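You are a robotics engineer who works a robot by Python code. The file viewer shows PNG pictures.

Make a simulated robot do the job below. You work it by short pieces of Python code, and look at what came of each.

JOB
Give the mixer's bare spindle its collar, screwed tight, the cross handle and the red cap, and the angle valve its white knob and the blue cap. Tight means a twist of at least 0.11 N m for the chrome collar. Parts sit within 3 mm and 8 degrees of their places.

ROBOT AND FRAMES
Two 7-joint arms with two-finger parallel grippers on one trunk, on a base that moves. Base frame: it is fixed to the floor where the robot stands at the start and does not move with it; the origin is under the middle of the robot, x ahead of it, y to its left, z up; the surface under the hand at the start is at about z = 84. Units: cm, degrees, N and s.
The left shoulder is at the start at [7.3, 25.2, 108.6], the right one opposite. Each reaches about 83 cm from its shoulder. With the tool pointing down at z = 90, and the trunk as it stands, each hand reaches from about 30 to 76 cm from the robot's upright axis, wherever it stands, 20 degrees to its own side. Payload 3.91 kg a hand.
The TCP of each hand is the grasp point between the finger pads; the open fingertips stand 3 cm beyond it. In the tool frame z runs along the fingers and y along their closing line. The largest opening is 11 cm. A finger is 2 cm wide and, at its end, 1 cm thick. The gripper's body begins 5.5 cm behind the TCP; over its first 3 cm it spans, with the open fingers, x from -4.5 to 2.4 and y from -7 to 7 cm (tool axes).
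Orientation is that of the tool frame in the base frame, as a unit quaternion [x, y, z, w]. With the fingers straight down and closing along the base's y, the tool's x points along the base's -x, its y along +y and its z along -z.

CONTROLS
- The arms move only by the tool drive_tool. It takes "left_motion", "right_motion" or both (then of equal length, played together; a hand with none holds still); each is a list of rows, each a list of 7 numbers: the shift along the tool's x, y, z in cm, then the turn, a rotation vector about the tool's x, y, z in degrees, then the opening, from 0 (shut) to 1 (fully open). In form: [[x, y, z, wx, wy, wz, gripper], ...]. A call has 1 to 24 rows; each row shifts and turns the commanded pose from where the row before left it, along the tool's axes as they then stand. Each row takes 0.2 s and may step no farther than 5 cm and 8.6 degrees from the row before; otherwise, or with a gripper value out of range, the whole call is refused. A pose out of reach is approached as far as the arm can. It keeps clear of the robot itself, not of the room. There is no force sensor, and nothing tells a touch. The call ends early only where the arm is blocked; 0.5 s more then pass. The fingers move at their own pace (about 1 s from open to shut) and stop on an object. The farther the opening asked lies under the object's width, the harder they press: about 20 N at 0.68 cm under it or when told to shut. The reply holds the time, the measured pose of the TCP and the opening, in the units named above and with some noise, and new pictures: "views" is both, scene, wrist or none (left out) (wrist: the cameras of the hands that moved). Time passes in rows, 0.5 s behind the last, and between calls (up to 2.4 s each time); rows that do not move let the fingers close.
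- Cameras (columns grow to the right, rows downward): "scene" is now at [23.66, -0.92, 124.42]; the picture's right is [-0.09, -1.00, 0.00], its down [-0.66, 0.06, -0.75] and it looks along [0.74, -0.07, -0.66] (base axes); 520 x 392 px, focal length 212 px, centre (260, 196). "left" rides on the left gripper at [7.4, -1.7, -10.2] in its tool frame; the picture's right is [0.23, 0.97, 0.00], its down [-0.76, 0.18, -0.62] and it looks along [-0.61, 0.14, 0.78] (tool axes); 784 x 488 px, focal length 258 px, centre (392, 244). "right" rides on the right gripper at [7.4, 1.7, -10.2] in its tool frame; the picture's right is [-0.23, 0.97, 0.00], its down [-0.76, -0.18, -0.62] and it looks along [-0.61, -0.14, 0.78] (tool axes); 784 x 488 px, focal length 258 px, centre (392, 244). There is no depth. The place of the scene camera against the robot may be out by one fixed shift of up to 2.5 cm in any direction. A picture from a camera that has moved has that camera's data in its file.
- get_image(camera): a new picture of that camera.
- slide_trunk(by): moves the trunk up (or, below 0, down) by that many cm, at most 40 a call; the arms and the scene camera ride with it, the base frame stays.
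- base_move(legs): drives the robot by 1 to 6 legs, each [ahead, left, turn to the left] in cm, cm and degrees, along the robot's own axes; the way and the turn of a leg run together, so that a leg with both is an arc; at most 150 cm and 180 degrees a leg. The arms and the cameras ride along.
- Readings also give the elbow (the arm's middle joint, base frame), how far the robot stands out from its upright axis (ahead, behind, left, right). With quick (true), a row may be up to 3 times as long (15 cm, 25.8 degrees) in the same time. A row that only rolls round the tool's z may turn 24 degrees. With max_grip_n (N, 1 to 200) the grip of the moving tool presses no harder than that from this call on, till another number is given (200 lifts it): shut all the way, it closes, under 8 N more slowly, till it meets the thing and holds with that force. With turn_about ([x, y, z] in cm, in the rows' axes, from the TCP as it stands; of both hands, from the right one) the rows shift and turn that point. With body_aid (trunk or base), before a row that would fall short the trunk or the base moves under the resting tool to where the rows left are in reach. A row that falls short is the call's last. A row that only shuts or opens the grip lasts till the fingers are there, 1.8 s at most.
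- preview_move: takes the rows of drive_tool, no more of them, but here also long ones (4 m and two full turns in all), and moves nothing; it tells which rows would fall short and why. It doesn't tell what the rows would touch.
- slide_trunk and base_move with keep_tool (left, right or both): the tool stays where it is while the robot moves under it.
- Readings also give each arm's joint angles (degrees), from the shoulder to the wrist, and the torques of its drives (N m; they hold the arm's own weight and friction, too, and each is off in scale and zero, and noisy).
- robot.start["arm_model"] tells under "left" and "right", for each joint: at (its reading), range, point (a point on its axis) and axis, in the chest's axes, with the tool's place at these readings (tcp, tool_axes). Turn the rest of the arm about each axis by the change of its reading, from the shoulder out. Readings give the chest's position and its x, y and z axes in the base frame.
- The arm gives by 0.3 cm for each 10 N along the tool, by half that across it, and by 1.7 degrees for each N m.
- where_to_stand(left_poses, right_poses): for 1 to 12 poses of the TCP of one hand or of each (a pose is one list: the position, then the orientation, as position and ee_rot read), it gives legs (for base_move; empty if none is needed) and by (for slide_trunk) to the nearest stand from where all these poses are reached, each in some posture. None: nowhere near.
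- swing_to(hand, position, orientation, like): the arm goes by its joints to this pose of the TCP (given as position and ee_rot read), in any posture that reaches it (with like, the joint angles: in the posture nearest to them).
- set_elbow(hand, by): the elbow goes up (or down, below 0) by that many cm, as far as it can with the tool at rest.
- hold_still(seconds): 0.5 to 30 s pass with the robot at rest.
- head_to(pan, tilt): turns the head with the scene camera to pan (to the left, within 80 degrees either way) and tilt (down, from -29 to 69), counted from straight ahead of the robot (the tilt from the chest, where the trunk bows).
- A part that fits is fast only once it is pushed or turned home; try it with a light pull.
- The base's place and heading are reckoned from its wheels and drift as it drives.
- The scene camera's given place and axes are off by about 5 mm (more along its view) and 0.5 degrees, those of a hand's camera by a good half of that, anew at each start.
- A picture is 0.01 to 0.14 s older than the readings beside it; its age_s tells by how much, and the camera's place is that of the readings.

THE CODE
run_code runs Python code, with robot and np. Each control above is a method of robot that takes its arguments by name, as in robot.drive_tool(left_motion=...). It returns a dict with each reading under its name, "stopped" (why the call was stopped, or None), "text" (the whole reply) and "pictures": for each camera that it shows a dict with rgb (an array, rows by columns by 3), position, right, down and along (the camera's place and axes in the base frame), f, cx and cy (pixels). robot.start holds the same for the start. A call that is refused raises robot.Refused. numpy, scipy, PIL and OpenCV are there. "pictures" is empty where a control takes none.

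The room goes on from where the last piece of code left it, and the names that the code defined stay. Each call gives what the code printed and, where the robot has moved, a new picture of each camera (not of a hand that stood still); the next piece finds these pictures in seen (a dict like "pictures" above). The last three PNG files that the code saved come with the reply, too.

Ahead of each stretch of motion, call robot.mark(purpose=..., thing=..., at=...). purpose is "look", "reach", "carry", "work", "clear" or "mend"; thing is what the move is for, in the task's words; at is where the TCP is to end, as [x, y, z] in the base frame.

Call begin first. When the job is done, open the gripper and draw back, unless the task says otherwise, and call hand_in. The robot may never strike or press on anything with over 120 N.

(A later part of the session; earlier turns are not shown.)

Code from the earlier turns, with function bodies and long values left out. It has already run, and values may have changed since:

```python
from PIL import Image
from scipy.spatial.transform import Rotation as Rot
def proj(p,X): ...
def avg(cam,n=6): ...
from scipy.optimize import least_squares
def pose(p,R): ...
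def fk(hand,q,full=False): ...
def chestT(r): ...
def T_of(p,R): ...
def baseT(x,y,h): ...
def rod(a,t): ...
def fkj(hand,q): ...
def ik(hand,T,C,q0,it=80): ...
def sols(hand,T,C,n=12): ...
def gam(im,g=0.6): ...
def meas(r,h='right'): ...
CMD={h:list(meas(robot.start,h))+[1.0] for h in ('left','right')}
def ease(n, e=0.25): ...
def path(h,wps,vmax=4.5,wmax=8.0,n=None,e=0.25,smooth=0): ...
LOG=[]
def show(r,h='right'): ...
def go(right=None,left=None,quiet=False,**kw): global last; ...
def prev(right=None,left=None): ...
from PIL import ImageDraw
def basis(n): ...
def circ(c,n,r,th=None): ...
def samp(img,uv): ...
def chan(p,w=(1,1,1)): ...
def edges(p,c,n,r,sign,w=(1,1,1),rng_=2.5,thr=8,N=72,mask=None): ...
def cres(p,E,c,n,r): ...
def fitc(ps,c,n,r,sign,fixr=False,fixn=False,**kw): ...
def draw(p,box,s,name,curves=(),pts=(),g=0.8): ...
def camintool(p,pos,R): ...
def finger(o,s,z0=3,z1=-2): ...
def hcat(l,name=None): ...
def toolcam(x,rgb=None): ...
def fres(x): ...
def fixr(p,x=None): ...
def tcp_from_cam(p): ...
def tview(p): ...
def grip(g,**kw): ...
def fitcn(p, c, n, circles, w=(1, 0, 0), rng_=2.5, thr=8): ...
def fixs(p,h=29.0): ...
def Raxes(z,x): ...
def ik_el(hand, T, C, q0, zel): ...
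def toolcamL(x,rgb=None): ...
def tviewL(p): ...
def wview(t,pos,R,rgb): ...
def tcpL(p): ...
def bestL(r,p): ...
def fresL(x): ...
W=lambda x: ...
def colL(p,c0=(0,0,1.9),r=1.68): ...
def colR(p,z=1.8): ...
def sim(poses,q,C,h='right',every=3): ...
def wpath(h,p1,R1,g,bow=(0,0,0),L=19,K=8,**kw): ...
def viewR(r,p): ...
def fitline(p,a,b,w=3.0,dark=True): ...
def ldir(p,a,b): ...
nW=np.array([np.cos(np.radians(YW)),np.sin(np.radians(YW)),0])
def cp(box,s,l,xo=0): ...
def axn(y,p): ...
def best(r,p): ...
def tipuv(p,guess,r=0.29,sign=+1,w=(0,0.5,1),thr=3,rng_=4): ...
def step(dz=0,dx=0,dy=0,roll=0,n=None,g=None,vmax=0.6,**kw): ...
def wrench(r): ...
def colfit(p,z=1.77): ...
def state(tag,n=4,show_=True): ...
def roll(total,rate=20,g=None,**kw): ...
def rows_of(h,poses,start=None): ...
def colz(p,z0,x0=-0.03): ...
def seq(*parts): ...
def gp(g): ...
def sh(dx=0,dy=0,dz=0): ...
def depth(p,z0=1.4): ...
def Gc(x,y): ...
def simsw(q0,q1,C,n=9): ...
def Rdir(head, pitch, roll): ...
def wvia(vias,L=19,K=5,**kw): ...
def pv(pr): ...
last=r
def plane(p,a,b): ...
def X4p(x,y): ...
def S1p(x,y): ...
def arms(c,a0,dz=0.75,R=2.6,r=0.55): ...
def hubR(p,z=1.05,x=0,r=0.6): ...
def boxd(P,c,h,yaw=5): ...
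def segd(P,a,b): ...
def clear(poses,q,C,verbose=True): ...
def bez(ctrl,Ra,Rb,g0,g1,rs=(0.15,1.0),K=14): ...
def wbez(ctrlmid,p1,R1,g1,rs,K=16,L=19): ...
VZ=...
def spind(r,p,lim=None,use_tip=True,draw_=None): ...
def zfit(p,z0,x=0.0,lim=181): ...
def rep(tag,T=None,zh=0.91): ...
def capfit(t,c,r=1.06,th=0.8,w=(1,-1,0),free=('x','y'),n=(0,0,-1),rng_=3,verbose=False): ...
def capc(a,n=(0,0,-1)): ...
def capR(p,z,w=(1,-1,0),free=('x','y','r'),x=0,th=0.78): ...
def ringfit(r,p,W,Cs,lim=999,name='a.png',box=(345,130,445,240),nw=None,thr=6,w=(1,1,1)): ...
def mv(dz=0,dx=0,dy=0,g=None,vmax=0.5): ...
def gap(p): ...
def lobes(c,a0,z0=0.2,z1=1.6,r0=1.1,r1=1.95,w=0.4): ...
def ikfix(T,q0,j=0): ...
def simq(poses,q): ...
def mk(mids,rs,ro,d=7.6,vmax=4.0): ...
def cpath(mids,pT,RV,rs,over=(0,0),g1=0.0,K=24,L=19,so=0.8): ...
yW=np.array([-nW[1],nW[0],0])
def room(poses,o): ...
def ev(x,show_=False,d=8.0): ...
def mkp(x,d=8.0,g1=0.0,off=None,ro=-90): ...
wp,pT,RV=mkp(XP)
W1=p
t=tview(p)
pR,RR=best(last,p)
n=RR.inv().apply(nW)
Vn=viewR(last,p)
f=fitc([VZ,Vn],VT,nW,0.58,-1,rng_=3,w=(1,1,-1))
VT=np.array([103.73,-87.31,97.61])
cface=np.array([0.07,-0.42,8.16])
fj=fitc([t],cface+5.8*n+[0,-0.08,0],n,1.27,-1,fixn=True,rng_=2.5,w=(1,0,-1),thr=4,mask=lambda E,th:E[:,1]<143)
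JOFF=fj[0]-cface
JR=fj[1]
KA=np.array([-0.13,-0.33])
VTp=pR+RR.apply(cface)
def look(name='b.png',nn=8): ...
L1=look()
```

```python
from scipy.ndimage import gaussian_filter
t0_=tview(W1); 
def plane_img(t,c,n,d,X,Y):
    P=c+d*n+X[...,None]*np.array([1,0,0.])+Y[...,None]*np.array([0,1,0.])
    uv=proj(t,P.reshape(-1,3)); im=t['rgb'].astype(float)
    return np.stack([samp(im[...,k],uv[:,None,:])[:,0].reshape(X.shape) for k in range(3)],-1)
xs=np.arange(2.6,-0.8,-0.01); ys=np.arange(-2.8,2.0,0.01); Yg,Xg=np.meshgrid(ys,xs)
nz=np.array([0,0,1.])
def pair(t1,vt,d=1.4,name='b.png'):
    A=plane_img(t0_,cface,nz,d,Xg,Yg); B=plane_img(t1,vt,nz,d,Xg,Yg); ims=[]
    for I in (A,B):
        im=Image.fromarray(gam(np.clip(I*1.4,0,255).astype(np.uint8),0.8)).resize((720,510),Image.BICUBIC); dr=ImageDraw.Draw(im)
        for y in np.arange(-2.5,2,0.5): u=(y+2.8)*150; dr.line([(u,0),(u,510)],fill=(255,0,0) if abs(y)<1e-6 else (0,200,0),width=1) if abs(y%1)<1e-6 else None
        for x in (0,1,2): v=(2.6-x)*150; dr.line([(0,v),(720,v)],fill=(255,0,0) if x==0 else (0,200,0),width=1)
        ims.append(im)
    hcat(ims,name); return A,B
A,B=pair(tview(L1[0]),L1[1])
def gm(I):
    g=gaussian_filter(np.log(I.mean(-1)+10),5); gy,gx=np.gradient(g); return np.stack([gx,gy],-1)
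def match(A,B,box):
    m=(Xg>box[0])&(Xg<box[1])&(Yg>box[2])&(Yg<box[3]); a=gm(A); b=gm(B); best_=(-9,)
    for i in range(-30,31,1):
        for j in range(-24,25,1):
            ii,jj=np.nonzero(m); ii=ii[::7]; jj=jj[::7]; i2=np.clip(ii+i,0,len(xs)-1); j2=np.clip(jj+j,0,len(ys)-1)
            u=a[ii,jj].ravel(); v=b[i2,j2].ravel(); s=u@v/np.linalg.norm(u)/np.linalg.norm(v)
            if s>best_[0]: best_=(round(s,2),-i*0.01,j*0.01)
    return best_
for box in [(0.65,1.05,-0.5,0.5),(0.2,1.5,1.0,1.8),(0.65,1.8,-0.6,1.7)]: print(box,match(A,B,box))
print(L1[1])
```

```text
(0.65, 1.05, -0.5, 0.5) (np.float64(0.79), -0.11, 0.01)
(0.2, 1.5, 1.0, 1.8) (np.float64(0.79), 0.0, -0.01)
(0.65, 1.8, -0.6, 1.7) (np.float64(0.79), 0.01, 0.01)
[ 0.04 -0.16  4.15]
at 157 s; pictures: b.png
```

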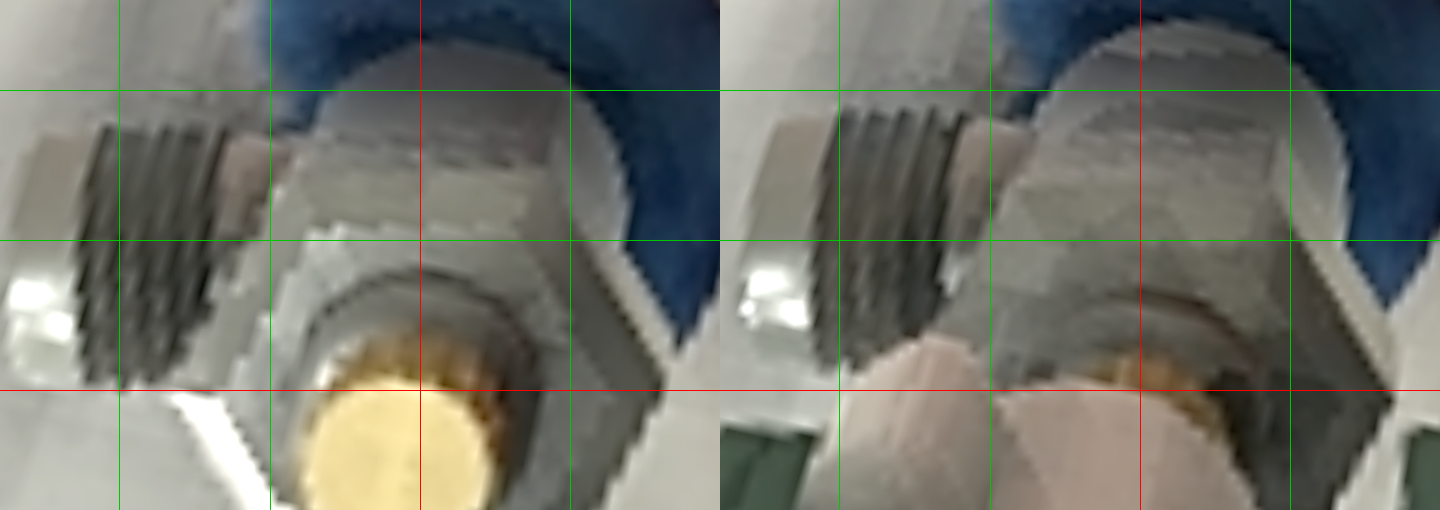

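```python
r=step(dz=0.3,dx=0.09,dy=0.19,vmax=0.3)
L2=look(name=None,nn=10)
A,B=pair(tview(L2[0]),L2[1])
for box in [(0.65,1.05,-0.5,0.5),(-0.4,0.5,1.3,1.9)]: print(box,match(A,B,box))
```

```text
t 157.9 stop None right [ 99.8  -87.82  97.22] err [-0.1   0.17  0.02] rot err [ 0.   -0.09 -0.  ] open 2.97
  q [128.1, 89.0, -121.8, 60.7, -96.9, -22.2, 108.2] tau [5.72, -2.64, 7.51, -1.53, 0.22, -0.97, -0.09] elbow [52.19, -85.82, 107.71] chest [19.47, -37.03, 109.84]
face by readings [-0.09 -0.32  3.93] by junction [-0.21 -0.26  3.93] 13 n [0.14 0.04] knob [-0.13 -0.32  1.35] 0.578 0.21
(0.65, 1.05, -0.5, 0.5) (np.float64(0.83), -0.15, 0.04)
(-0.4, 0.5, 1.3, 1.9) (np.float64(0.68), -0.13, 0.06)
at 158 s; pictures: scene, b.png
```

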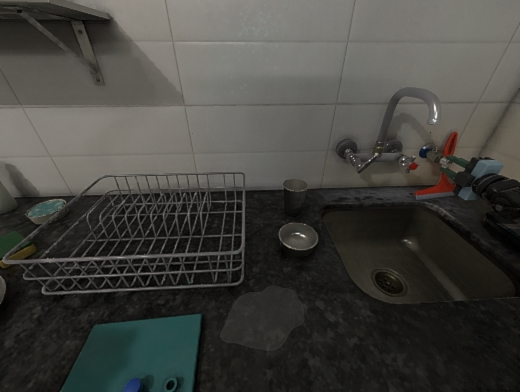

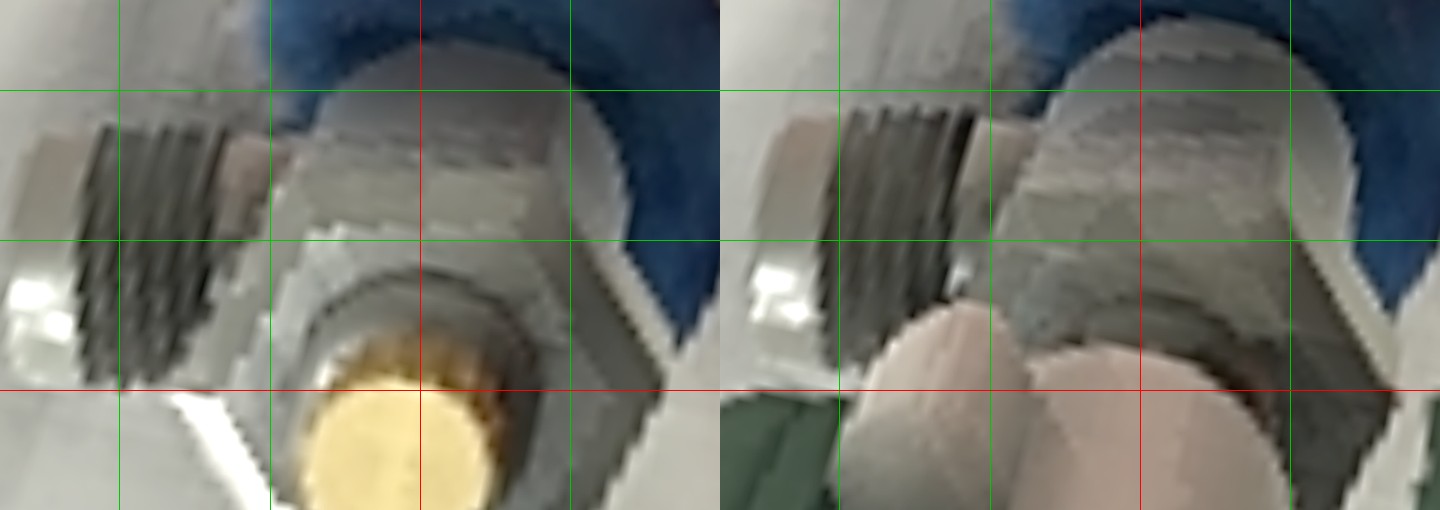

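```python
robot.mark(purpose='work',thing='white knob',at=[float(v) for v in CMD['right'][0]+1.0*nW])
r=step(dz=0.8,dx=-0.02,dy=0.02,vmax=0.25)
L3=look(name='a.png',nn=10); print('cmd depth',round((VTp-CMD['right'][0])@nW,2))
A,B=pair(tview(L3[0]),L3[1])
for box in [(-0.4,0.5,1.3,1.9)]: print(box,match(A,B,box))
```

```text
t 159.0 stop None right [100.43 -88.17  97.14] err [-0.27 -0.27 -0.04] rot err [ 0.29 -0.26  0.04] open 2.97
  q [127.0, 87.1, -122.4, 57.7, -97.9, -23.5, 111.1] tau [6.25, -4.7, 7.19, -1.5, 0.21, -0.66, -0.13] elbow [53.02, -85.03, 107.49] chest [19.45, -37.11, 109.66]
face by readings [-0.43 -0.43  3.31] by junction [-0.53 -0.32  3.31] 17 n [0.15 0.3 ] knob [-0.   -0.36  1.35] 0.625 0.43
cmd depth 3.06
(-0.4, 0.5, 1.3, 1.9) (np.float64(0.74), -0.09, 0.09)
at 159 s; pictures: scene, right, a.png, b.png
```

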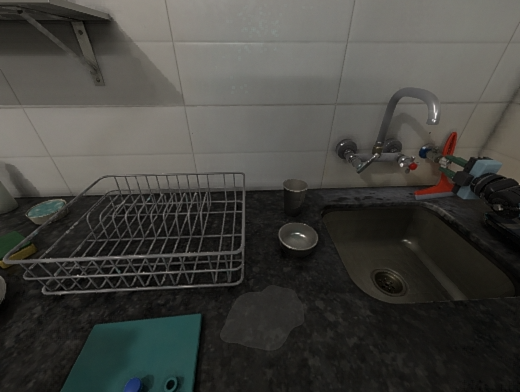

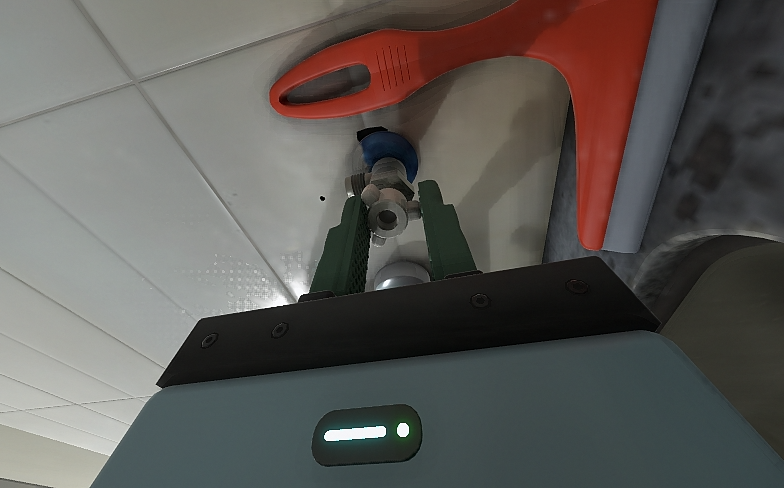

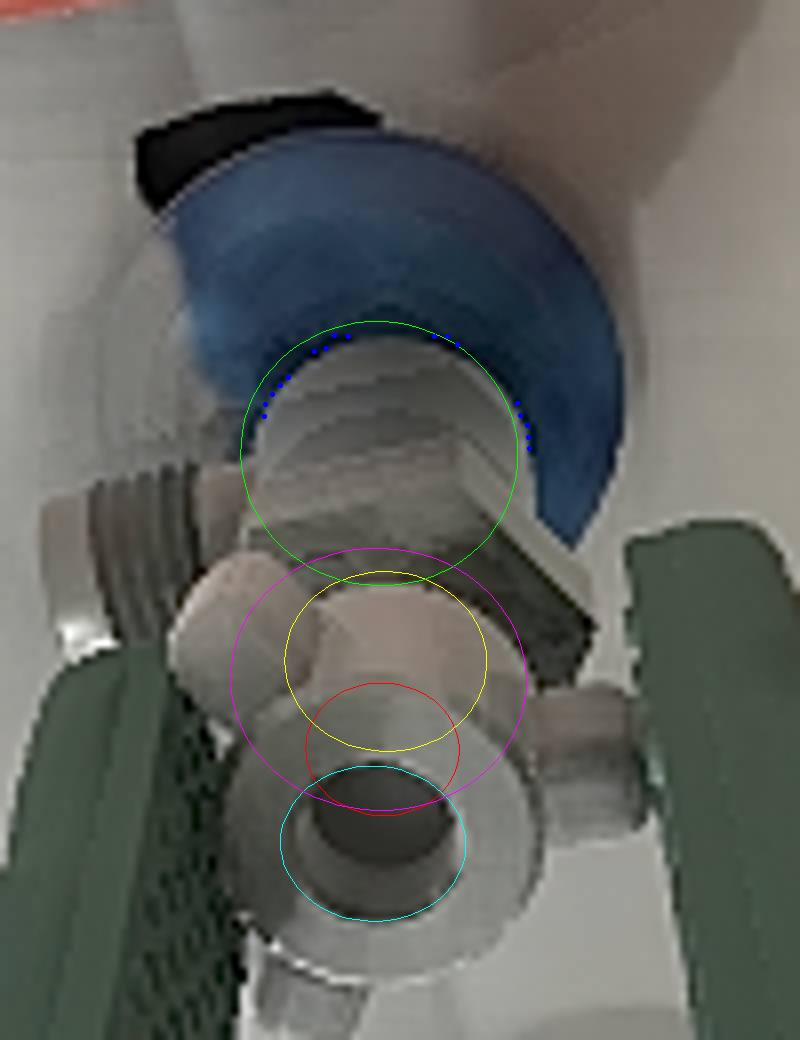

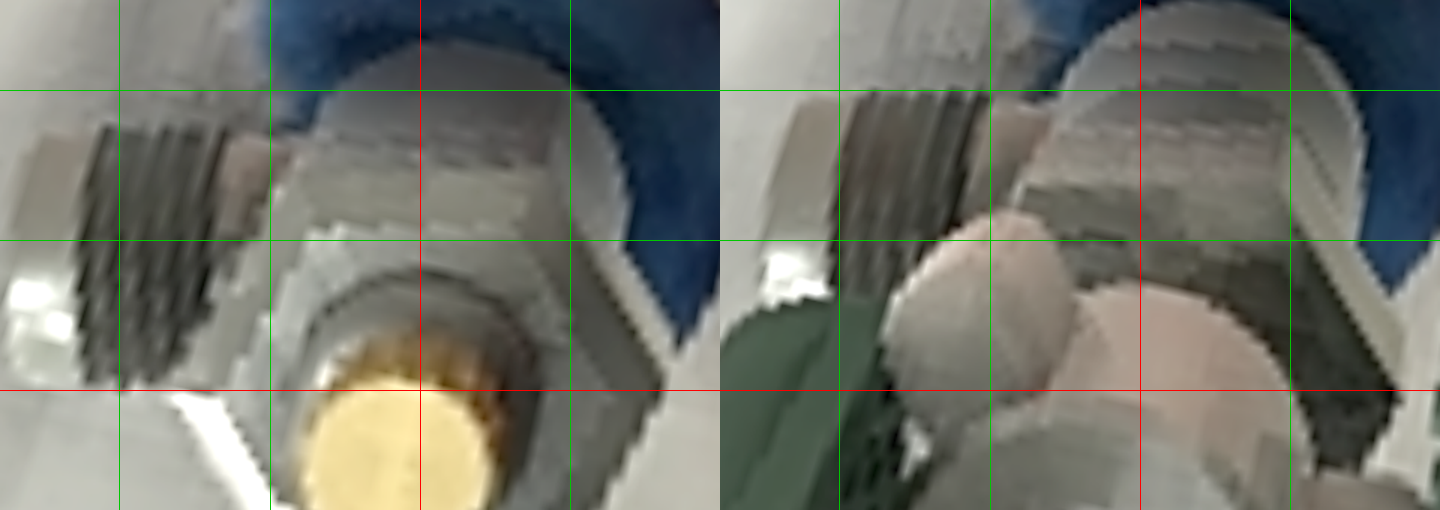

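```python
t3=tview(L3[0]); t2=tview(L2[0])
def kfit(t,c,tilt,Cs,it=4,fixz=None):
    x=np.r_[c,tilt]
    def pose(x): return x[:3],Rot.from_rotvec(np.radians([x[4],x[3],0])).apply([0,0,1.])
    for k in range(it):
        c,n=pose(x); Es=[edges(t,c+d*n,n,r,sg,rng_=3.0 if k<2 else 1.6,thr=thr,mask=mk_,w=w) for d,r,sg,thr,mk_,w in Cs]
        def f(x):
            c,n=pose(x); return np.concatenate([cres(t,E,c+C_[0]*n,n,C_[1]) for E,C_ in zip(Es,Cs) if len(E)]+[[0 if fixz is None else 100*(x[2]-fixz)]])
        s=least_squares(f,x,loss='cauchy',f_scale=0.3); x=s.x
    c,n=pose(x); return c,n,x[3:],Es,round(float(np.median(np.abs(s.fun))),2)
Cs=[(0,0.58,+1,8,None,(1,1,1)),(0.08,1.12,-1,5,lambda E,th:(E[:,1]>218)&(E[:,0]>396),(1,1,1)),(2.2,1.12,-1,5,lambda E,th:(E[:,1]<200)&(E[:,0]>381),(1,0,0))]
ims=[]
for t_,c0,tl in ((t2,[-0.13,-0.33,1.35],[0,0]),(t3,[0.0,-0.35,1.25],[-10,0])):
    c,n_,tl,Es,m=kfit(t_,c0,tl,Cs); print(c,tl,m,'base',c+2.2*n_,[len(E) for E in Es])
    ims.append(draw(t_,(350,170,430,255),9,None,[circ(c+d*n_,n_,r) for d,r,*_ in Cs],Es,g=0.7))
hcat(ims,'b.png')
s=avg('scene',8); Image.fromarray(gam(s['rgb'],0.7)).crop((405,130,495,200)).resize((1080,840),Image.BICUBIC).save('c.png')
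```

```text
[-0.05 -0.31  1.23] [-0.17 -0.41] 0.2 base [-0.05 -0.29  3.43] [64, 10, 21]
[ 0.15 -0.33  1.14] [-10.74  -0.55] 0.2 base [-0.26 -0.31  3.3 ] [63, 7, 19]
at 159 s; pictures: b.png, c.png
```

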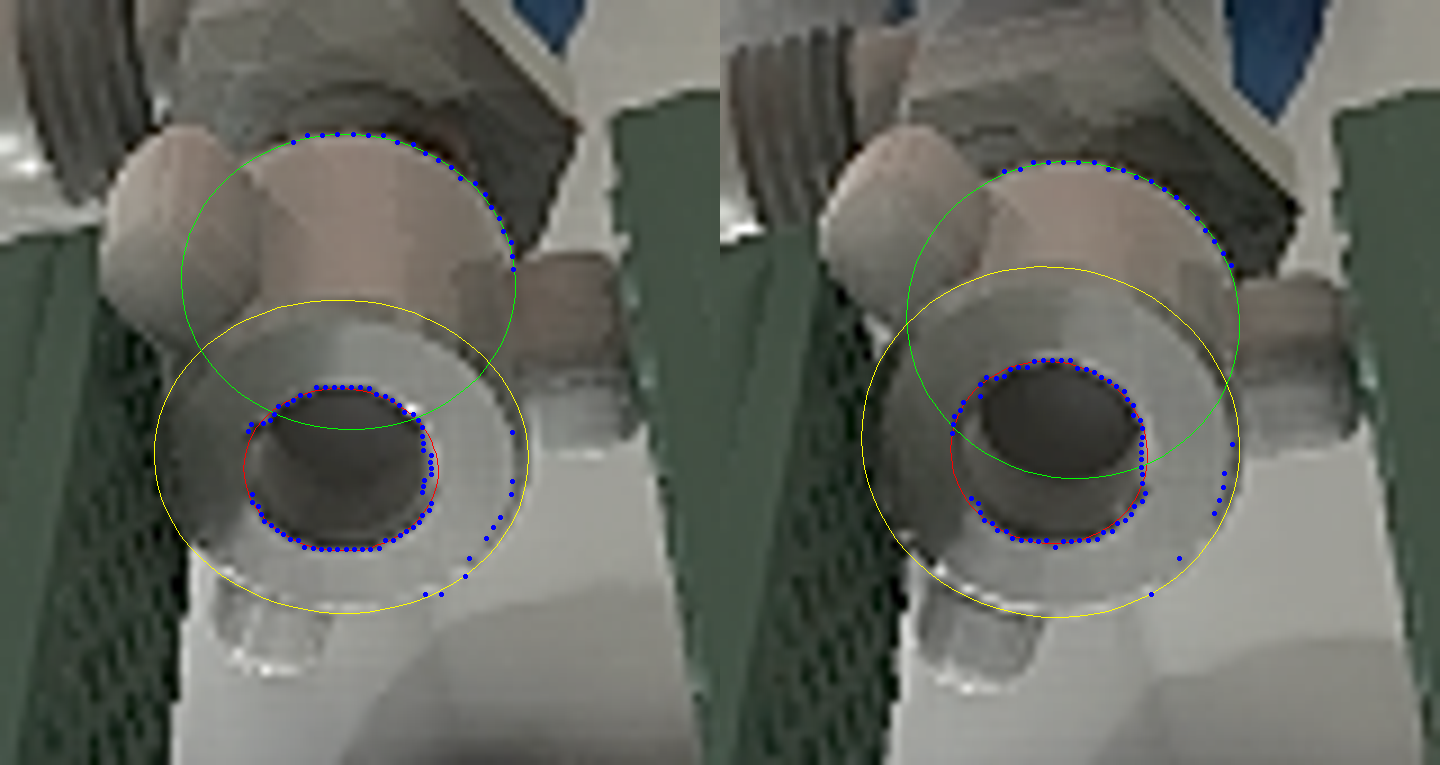

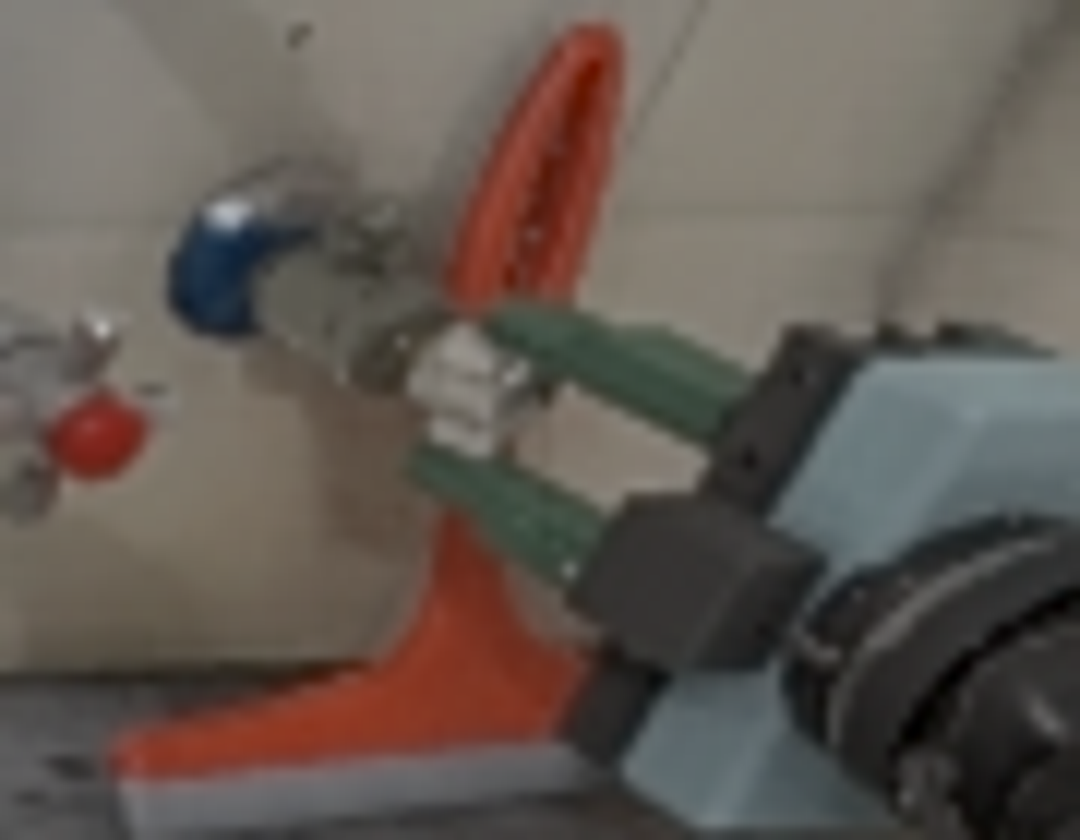

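```python
for l in LOG[-5:]:
    q=np.array(l['right_joint angles']); Cc=chestT(l); f,F,_,_=fkj('right',q)
    print(l['clock'],q,np.round(l['right_joint torques'],2),l['right_position'],(Cc@np.r_[f,1])[:3].round(2),l['chest position'],l['robot x, y, heading'],np.round(l['chest axes'][0],4))
qa=np.array(LOG[-2]['right_joint angles']); qb=np.array(LOG[-1]['right_joint angles']); Ca=chestT(LOG[-2])
f,F,J,Pp=fkj('right',qa); Rt=Ca[:3,:3]@F
dx=np.r_[F@np.array([-0.02,0.02,0.8]),0,0,0]
qq=qa.copy(); tg=f+dx[:3]
for k in range(30):
    f2,F2,J2,_=fkj('right',qq); e=np.r_[tg-f2,Rot.from_matrix(F@F2.T).as_rotvec()]; qq=qq+np.degrees(np.linalg.pinv(J2)@e)
print('pred',qq.round(2),'\nact ',qb,'\ndiff',(qb-qq).round(2))
f2,F2,J2,_=fkj('right',qb); nul=np.linalg.svd(J2)[2][-1]; print('null',nul.round(2)); d=qb-qq; print('diff w/o null',(d-nul*(nul@d)).round(2))
Jt=np.r_[F2.T@J2[:3],F2.T@J2[3:]]; print('tool-frame cm per deg\n',(np.radians(1)*Jt[:3]).round(2))
print('N m per N of force (x,y,z)\n',(Jt[:3]/100).round(3))
# earlier presses on the mixer
for l in LOG[-30:-7]: print(l['clock'],np.round(l['right_position'],2),np.round(l['right_joint torques'],2),l['right_opening'])
```

```text
155.7 [ 133.3  100.5 -120.8   78.2  -77.2  -19.3   80.8] [ 3.11 -4.94  8.53 -0.18 -0.12 -1.2   0.01] [94.86, -87.15, 97.17] [ 94.76 -87.15  97.1 ] [19.46, -37.03, 109.84] [14.23, -40.19, 29.0] [ 0.75  0.42 -0.51]
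156.2 [ 132.1   98.8 -120.3   73.3  -92.7  -18.7   96.2] [ 4.19 -4.39  8.83 -0.31  0.11 -1.03 -0.07] [95.59, -88.04, 97.08] [ 95.56 -88.02  97.16] [19.49, -37.04, 109.84] [14.24, -40.2, 29.0] [ 0.75  0.42 -0.51]
157.3 [ 128.8   89.9 -121.4   62.1  -96.1  -21.4  106.4] [ 5.81 -2.82  7.53 -1.3   0.2  -1.06 -0.05] [99.59, -87.75, 97.42] [ 99.57 -87.67  97.53] [19.47, -37.03, 109.84] [14.24, -40.2, 29.0] [ 0.75  0.42 -0.51]
157.9 [ 128.1   89.  -121.8   60.7  -96.9  -22.2  108.2] [ 5.72 -2.64  7.51 -1.53  0.22 -0.97 -0.09] [99.8, -87.82, 97.22] [ 99.84 -87.74  97.28] [19.47, -37.03, 109.84] [14.24, -40.2, 29.0] [ 0.75  0.42 -0.51]
159.0 [ 127.    87.1 -122.4   57.7  -97.9  -23.5  111.1] [ 6.25 -4.7   7.19 -1.5   0.21 -0.66 -0.13] [100.43, -88.17, 97.14] [100.5  -88.03  97.07] [19.45, -37.11, 109.66] [14.23, -40.2, 29.0] [ 0.75  0.42 -0.51]
pred [ 127.44   87.04 -122.44   58.07  -97.45  -22.91  110.46] 
act  [ 127.    87.1 -122.4   57.7  -97.9  -23.5  111.1] 
diff [-0.44  0.06  0.04 -0.37 -0.45 -0.59  0.64]
null [-0.67  0.02  0.74 -0.   -0.09  0.04  0.01]
diff w/o null [-0.21  0.06 -0.22 -0.37 -0.42 -0.61  0.63]
tool-frame cm per deg
 [[-0.08  1.09 -0.1  -0.81  0.12  0.12  0.  ]
 [-0.78  0.11 -0.73  0.21 -0.05  0.31 -0.  ]
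 [ 0.19 -0.63  0.19  0.08  0.    0.   -0.  ]]
N m per N of force (x,y,z)
 [[-0.05  0.63 -0.06 -0.46  0.07  0.07  0.  ]
 [-0.45  0.06 -0.42  0.12 -0.03  0.18 -0.  ]
 [ 0.11 -0.36  0.11  0.04  0.    0.   -0.  ]]
113.4 [ 96.24 -73.72  98.57] [ 7.17 -6.11 11.14  1.31 -0.53 -0.96 -0.05] 3.49
115.1 [ 88.67 -74.49  98.74] [ 3.19 -3.74  9.43  1.54 -0.39 -0.45 -0.03] 5.07
119.5 [ 48.26 -17.79  93.62] [14.67  1.35  8.56 -0.25  0.03 -0.03 -0.06] 3.71
120.6 [ 48.18 -17.97  89.29] [14.86  0.8   8.61  0.39  0.08 -0.06  0.  ] 3.36
121.2 [ 48.19 -18.07  89.15] [14.61 -0.24  8.38 -0.04  0.   -0.06 -0.01] 3.36
122.6 [ 48.18 -18.06  89.14] [14.69  0.18  8.48  0.13  0.04 -0.12 -0.01] 2.04
123.7 [ 48.08 -18.04  91.64] [15.12  0.08  8.46 -0.45  0.13 -0.16  0.09] 2.04
128.1 [ 90.37 -74.16  98.48] [ 3.2  -6.36  9.28  1.46 -0.35 -0.62 -0.03] 2.04
129.0 [ 92.8  -74.22  98.68] [ 4.55 -6.3   9.15  0.72 -0.5  -0.61  0.03] 2.04
129.7 [ 93.19 -73.9   98.51] [ 4.43 -6.22  9.41  0.84 -0.32 -0.65 -0.08] 2.04
130.6 [ 93.65 -74.2   98.51] [ 5.11 -6.65  9.18  0.96 -0.41 -0.55 -0.01] 2.04
131.7 [ 94.08 -73.96  98.61] [ 5.53 -7.36  9.82  0.21 -0.36 -0.59 -0.07] 1.98
132.2 [ 94.13 -73.96  98.62] [  6.02 -10.27  10.71  -0.67  -0.25  -0.61  -0.02] 1.97
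133.0 [ 94.06 -73.94  98.63] [ 5.24 -6.93  9.7   0.2  -0.44 -0.62  0.  ] 1.97
134.5 [ 92.64 -74.16  98.61] [ 4.11 -5.72  9.33  1.19 -0.45 -0.71 -0.03] 3.07
136.1 [ 93.07 -73.92  98.58] [ 5.16 -9.24 10.05 -1.78 -0.05 -0.65  0.  ] 0.0
136.7 [ 93.08 -73.92  98.58] [  6.33 -10.82  11.43  -2.1   -0.28  -0.68  -0.05] 0.0
138.5 [ 94.17 -73.9   98.49] [ 4.97 -5.97  9.48  0.5  -0.25 -0.7  -0.03] 3.08
139.6 [ 94.05 -73.93  98.51] [ 6.59 -4.37 10.36 -0.51 -0.48 -1.26  0.02] 2.27
140.3 [ 94.   -74.03  98.64] [ 6.15 -4.12 11.2  -0.22 -0.57 -1.56 -0.02] 1.99
141.8 [ 88.38 -74.37  98.65] [ 2.86 -3.81  8.85  1.67 -0.49 -0.49  0.03] 4.62
146.6 [ 54.67 -14.09  93.68] [16.32  1.48  8.45 -0.26 -0.01 -0.01  0.04] 4.62
147.8 [ 54.64 -13.94  88.94] [16.34  0.43  8.73  0.03  0.01 -0.08 -0.04] 4.15
at 159 s; pictures: none, as the robot has not moved
```

```python
def look2(tl0,c0,name='b.png',nn=8):
    p=avg('right',nn); t=tview(p); pR,RR=best(last,p); vt=RR.inv().apply(VTp-pR); n=RR.inv().apply(nW)
    c,n_,tl,Es,m=kfit(t,c0,tl0,Cs)
    A=plane_img(t0_,cface,nz,1.4,Xg,Yg); B=plane_img(t,vt,nz,1.4,Xg,Yg); mt=match(A,B,(-0.4,0.5,1.3,1.9))
    print('spline by readings',vt,'picture shift',mt,'cmd depth',round((VTp-CMD['right'][0])@nW,2),'| knob top',c,'tilt',tl,'base',c+2.2*n_,m,'| top to spline',round(vt[2]-c[2],2))
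    im=draw(t,(345,130,435,255),8,name,[circ(c+d*n_,n_,r) for d,r,*_ in Cs],Es,g=0.7)
    return dict(p=p,vt=vt,c=c,tl=tl,im=im)
robot.mark(purpose='mend',thing='white knob',at=[float(v) for v in CMD['right'][0]+0.25*yW])
r=step(dz=-0.05,dx=-0.24,dy=-0.04,vmax=0.1)
L4=look2([-8,0],[0.1,-0.33,1.15])
```

```text
t 159.8 stop None right [100.55 -87.78  97.12] err [-0.08 -0.12 -0.1 ] rot err [ 0.    0.14 -0.  ] open 2.99
  q [127.0, 87.1, -122.1, 58.1, -96.4, -22.9, 109.5] tau [6.32, -3.98, 6.78, 0.05, -0.18, -1.0, -0.11] elbow [53.02, -85.03, 107.49] chest [19.48, -37.11, 109.82]
spline by readings [-0.3  -0.44  3.17] picture shift (np.float64(0.75), -0.14, 0.06) cmd depth 3.11 | knob top [ 0.19 -0.32  1.1 ] tilt [-13.04  -0.28] base [-0.3  -0.31  3.24] 0.18 | top to spline 2.07
at 160 s; pictures: scene, b.png
```

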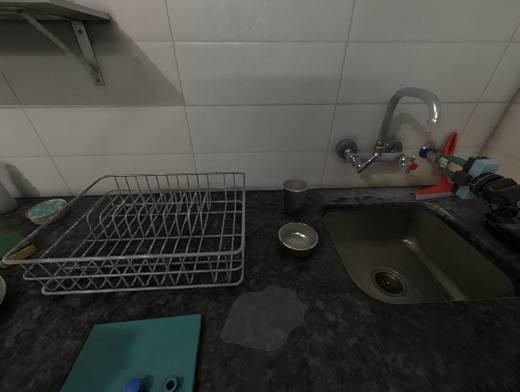

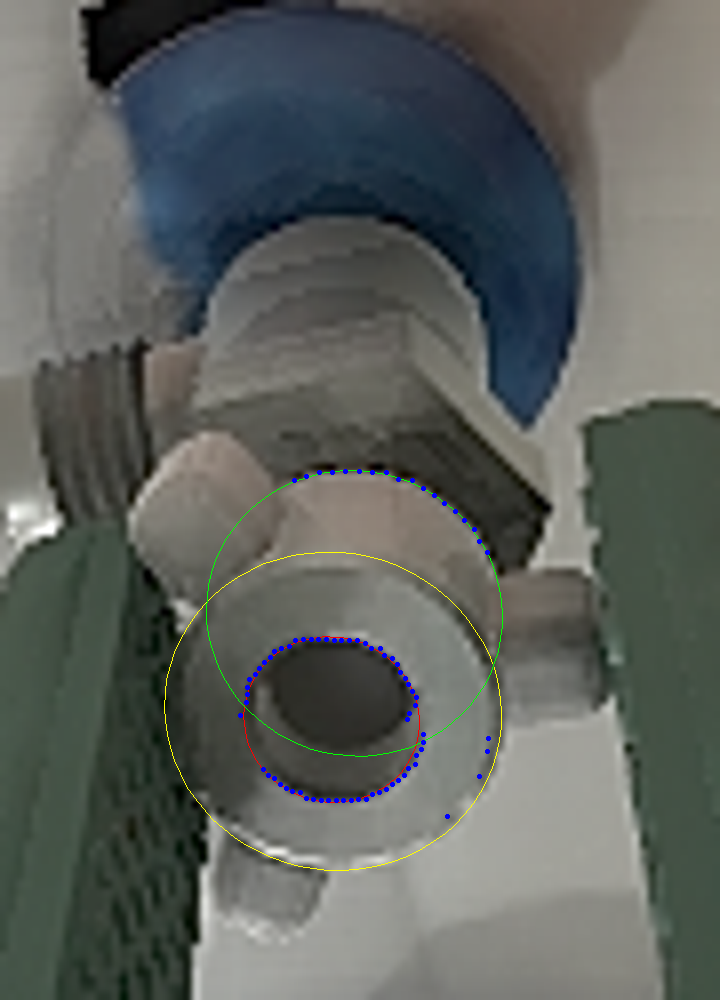

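```python
r=step(dz=-0.02,dx=-0.22,dy=-0.04,vmax=0.1)
L5=look2([-11,0],[0.15,-0.33,1.1])
```

```text
t 160.7 stop None right [100.59 -87.61  97.13] err [ 0.   -0.16 -0.13] rot err [0.12 0.37 0.11] open 3.0
  q [127.0, 87.3, -121.8, 58.7, -95.3, -22.6, 108.0] tau [5.74, -4.7, 7.19, 1.07, -0.27, -1.04, -0.08] elbow [52.85, -85.06, 107.72] chest [19.48, -37.13, 109.82]
spline by readings [-0.15 -0.42  3.13] picture shift (np.float64(0.75), -0.19, 0.04) cmd depth 3.13 | knob top [ 0.19 -0.32  1.08] tilt [-11.05  -0.44] base [-0.23 -0.3   3.24] 0.2 | top to spline 2.05
at 161 s; pictures: scene, b.png
```

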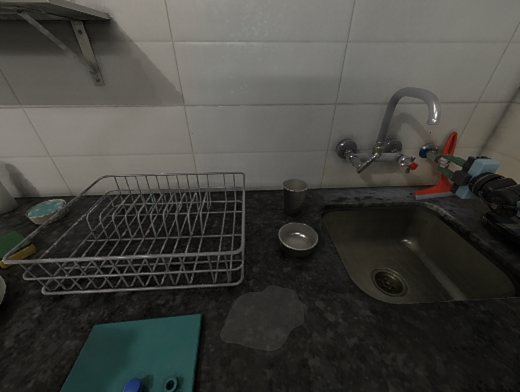

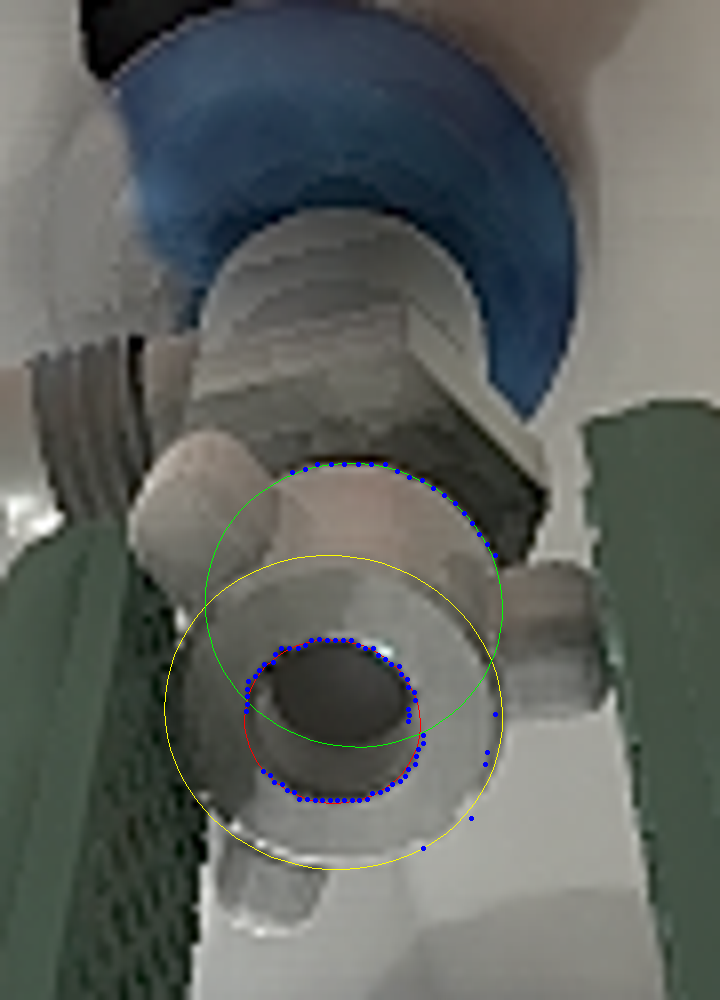

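```python
r=step(dz=0.08,dx=-0.28,dy=-0.04,vmax=0.1)
L6=look2([-5,0],[0.1,-0.33,1.1])
```

```text
t 161.6 stop None right [100.56 -87.52  97.19] err [-0.08 -0.36 -0.11] rot err [0.12 0.37 0.11] open 2.98
  q [127.0, 87.3, -121.6, 59.1, -94.7, -22.4, 107.3] tau [5.88, -5.42, 7.23, 0.94, -0.21, -1.0, -0.09] elbow [53.06, -85.11, 107.78] chest [19.48, -37.12, 109.82]
spline by readings [ 0.02 -0.4   3.11] picture shift (np.float64(0.76), -0.11, 0.01) cmd depth 3.05 | knob top [ 0.14 -0.31  1.05] tilt [-2.11  0.08] base [ 0.06 -0.31  3.25] 0.23 | top to spline 2.06
at 162 s; pictures: scene, b.png
```

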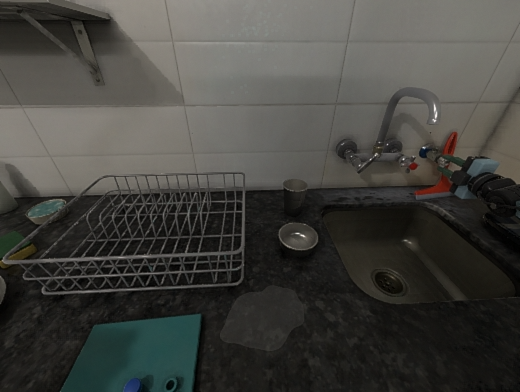

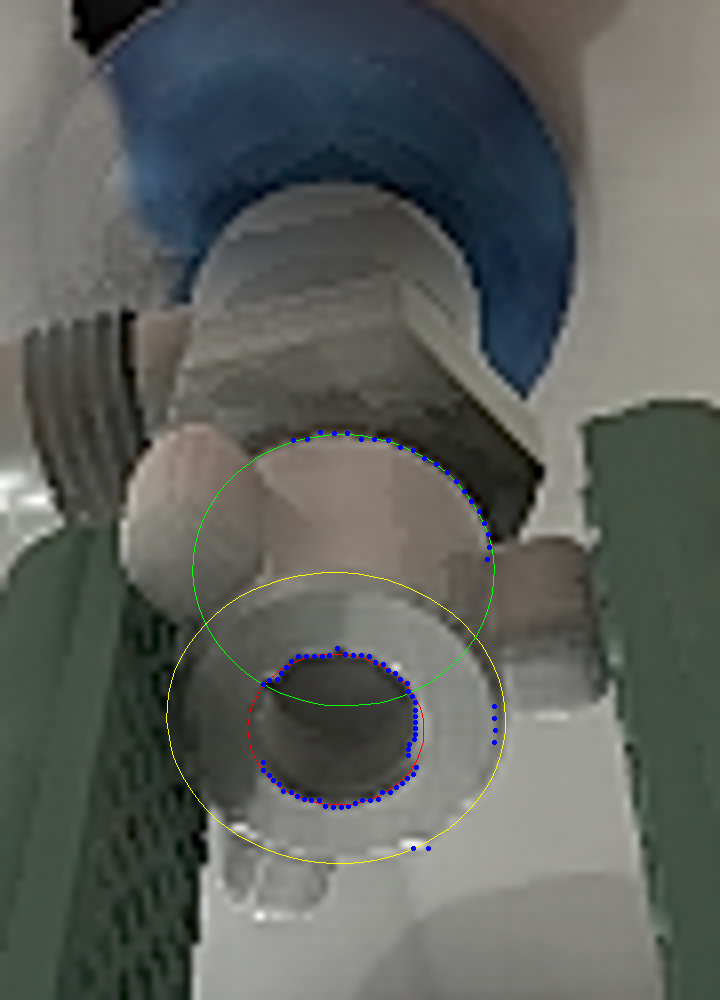

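```python
robot.mark(purpose='work',thing='white knob',at=[float(v) for v in CMD['right'][0]+0.5*nW])
r=go(seq(lambda:gp(0.0),lambda:mv(dz=0.4,vmax=0.12)),max_grip_n=18)
L7=look2([-2,0],[0.12,-0.31,1.05])
```

```text
t 163.2 stop None right [100.92 -87.58  97.24] err [-0.12 -0.46 -0.06] rot err [-0.05  0.43  0.06] open 2.97
  q [126.8, 86.7, -121.6, 58.3, -95.2, -22.2, 108.2] tau [6.83, -7.7, 8.58, 1.45, -0.34, -1.52, -0.03] elbow [53.37, -85.13, 107.71] chest [19.46, -37.15, 109.82]
spline by readings [ 0.01 -0.39  2.83] picture shift (np.float64(0.7), -0.09, 0.05) cmd depth 2.65 | knob top [ 0.11 -0.31  1.09] tilt [-0.89 -0.46] base [ 0.08 -0.29  3.29] 0.2 | top to spline 1.74
at 163 s; pictures: scene, b.png
```

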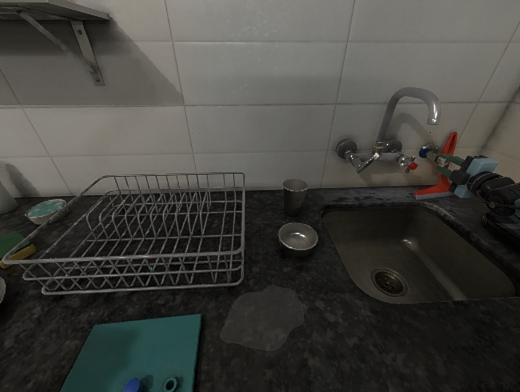

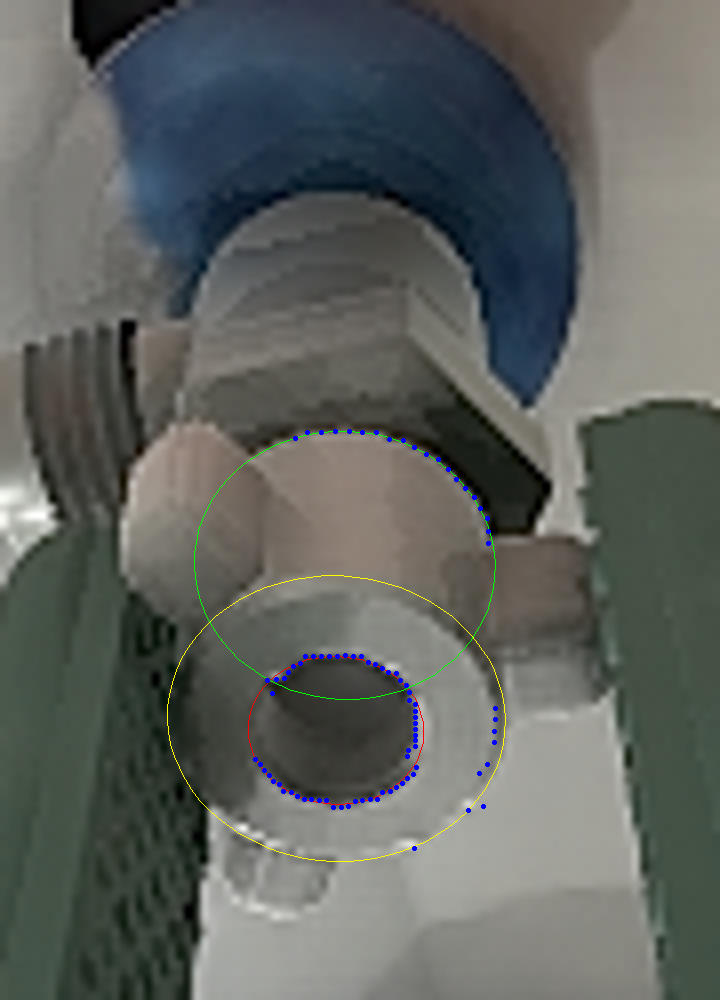

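```python
r=step(dz=0.5,dx=0.15,vmax=0.14)
L8=look2([0,0],[0.11,-0.31,1.05])
```

```text
t 164.5 stop None right [100.98 -87.66  97.16] err [-0.57 -0.43 -0.14] rot err [-0.11  0.03  0.01] open 2.99
  q [126.4, 86.1, -121.9, 57.0, -96.9, -22.8, 110.6] tau [8.71, -7.54, 9.2, -1.01, 0.08, -1.38, -0.01] elbow [53.56, -84.56, 107.49] chest [19.19, -36.95, 109.87]
spline by readings [ 0.   -0.36  2.83] picture shift (np.float64(0.69), -0.06, 0.0) cmd depth 2.15 | knob top [ 0.13 -0.3   1.04] tilt [-0.87 -0.25] base [ 0.1  -0.29  3.24] 0.24 | top to spline 1.79
at 164 s; pictures: scene, b.png
```

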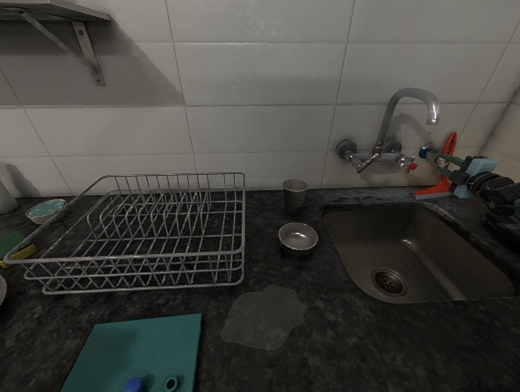

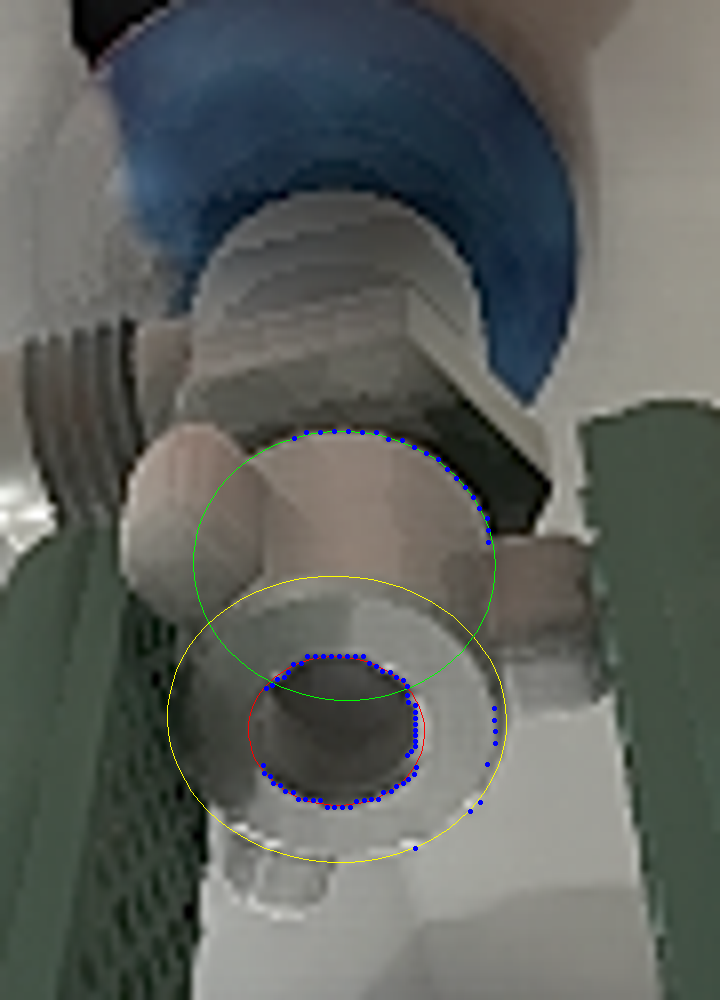

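```python
r=step(dz=0.45,dx=0.0,vmax=0.2)
L9=look2([0,0],[0.11,-0.31,1.05],name=None)
# relax to the seated pose and pull lightly
pnow=best(last,L9['p'])[0]
e=RV.inv().apply(pnow-CMD['right'][0]); print('offset in tool',e)
r=step(dz=e[2]-0.25,dx=e[0]*0.7,dy=e[1]*0.5,vmax=0.4)
L10=look2([0,0],[0.11,-0.31,1.05],name=None)
hcat([L9['im'],L10['im']],'b.png')
```

```text
t 165.5 stop None right [101.43 -87.58  97.13] err [-0.57 -0.39 -0.17] rot err [-0.11  0.03  0.01] open 2.99
  q [125.9, 85.0, -122.1, 55.5, -97.5, -23.2, 112.1] tau [8.77, -7.8, 9.02, -1.75, 0.29, -1.38, 0.0] elbow [54.14, -84.37, 107.59] chest [19.21, -36.95, 109.87]
spline by readings [ 0.05 -0.39  2.36] picture shift (np.float64(0.72), -0.1, 0.04) cmd depth 1.7 | knob top [ 0.08 -0.33  0.69] tilt [ 0.01 -0.63] base [ 0.08 -0.31  2.89] 0.22 | top to spline 1.66
offset in tool [ 0.23  0.09 -0.65]
t 166.2 stop None right [101.45 -87.58  97.13] err [ 0.34 -0.15 -0.12] rot err [-0.11  0.03  0.01] open 2.95
  q [126.1, 85.7, -121.5, 56.4, -97.2, -22.8, 111.0] tau [5.7, -2.02, 6.55, 0.09, -0.2, -1.18, 0.03] elbow [53.67, -84.56, 107.9] chest [19.58, -37.15, 109.74]
spline by readings [-0.03 -0.42  2.3 ] picture shift (np.float64(0.71), -0.03, 0.07) cmd depth 2.61 | knob top [ 0.11 -0.33  0.6 ] tilt [-0.91 -0.94] base [ 0.07 -0.3   2.8 ] 0.31 | top to spline 1.7
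at 166 s; pictures: scene, right, b.png
```

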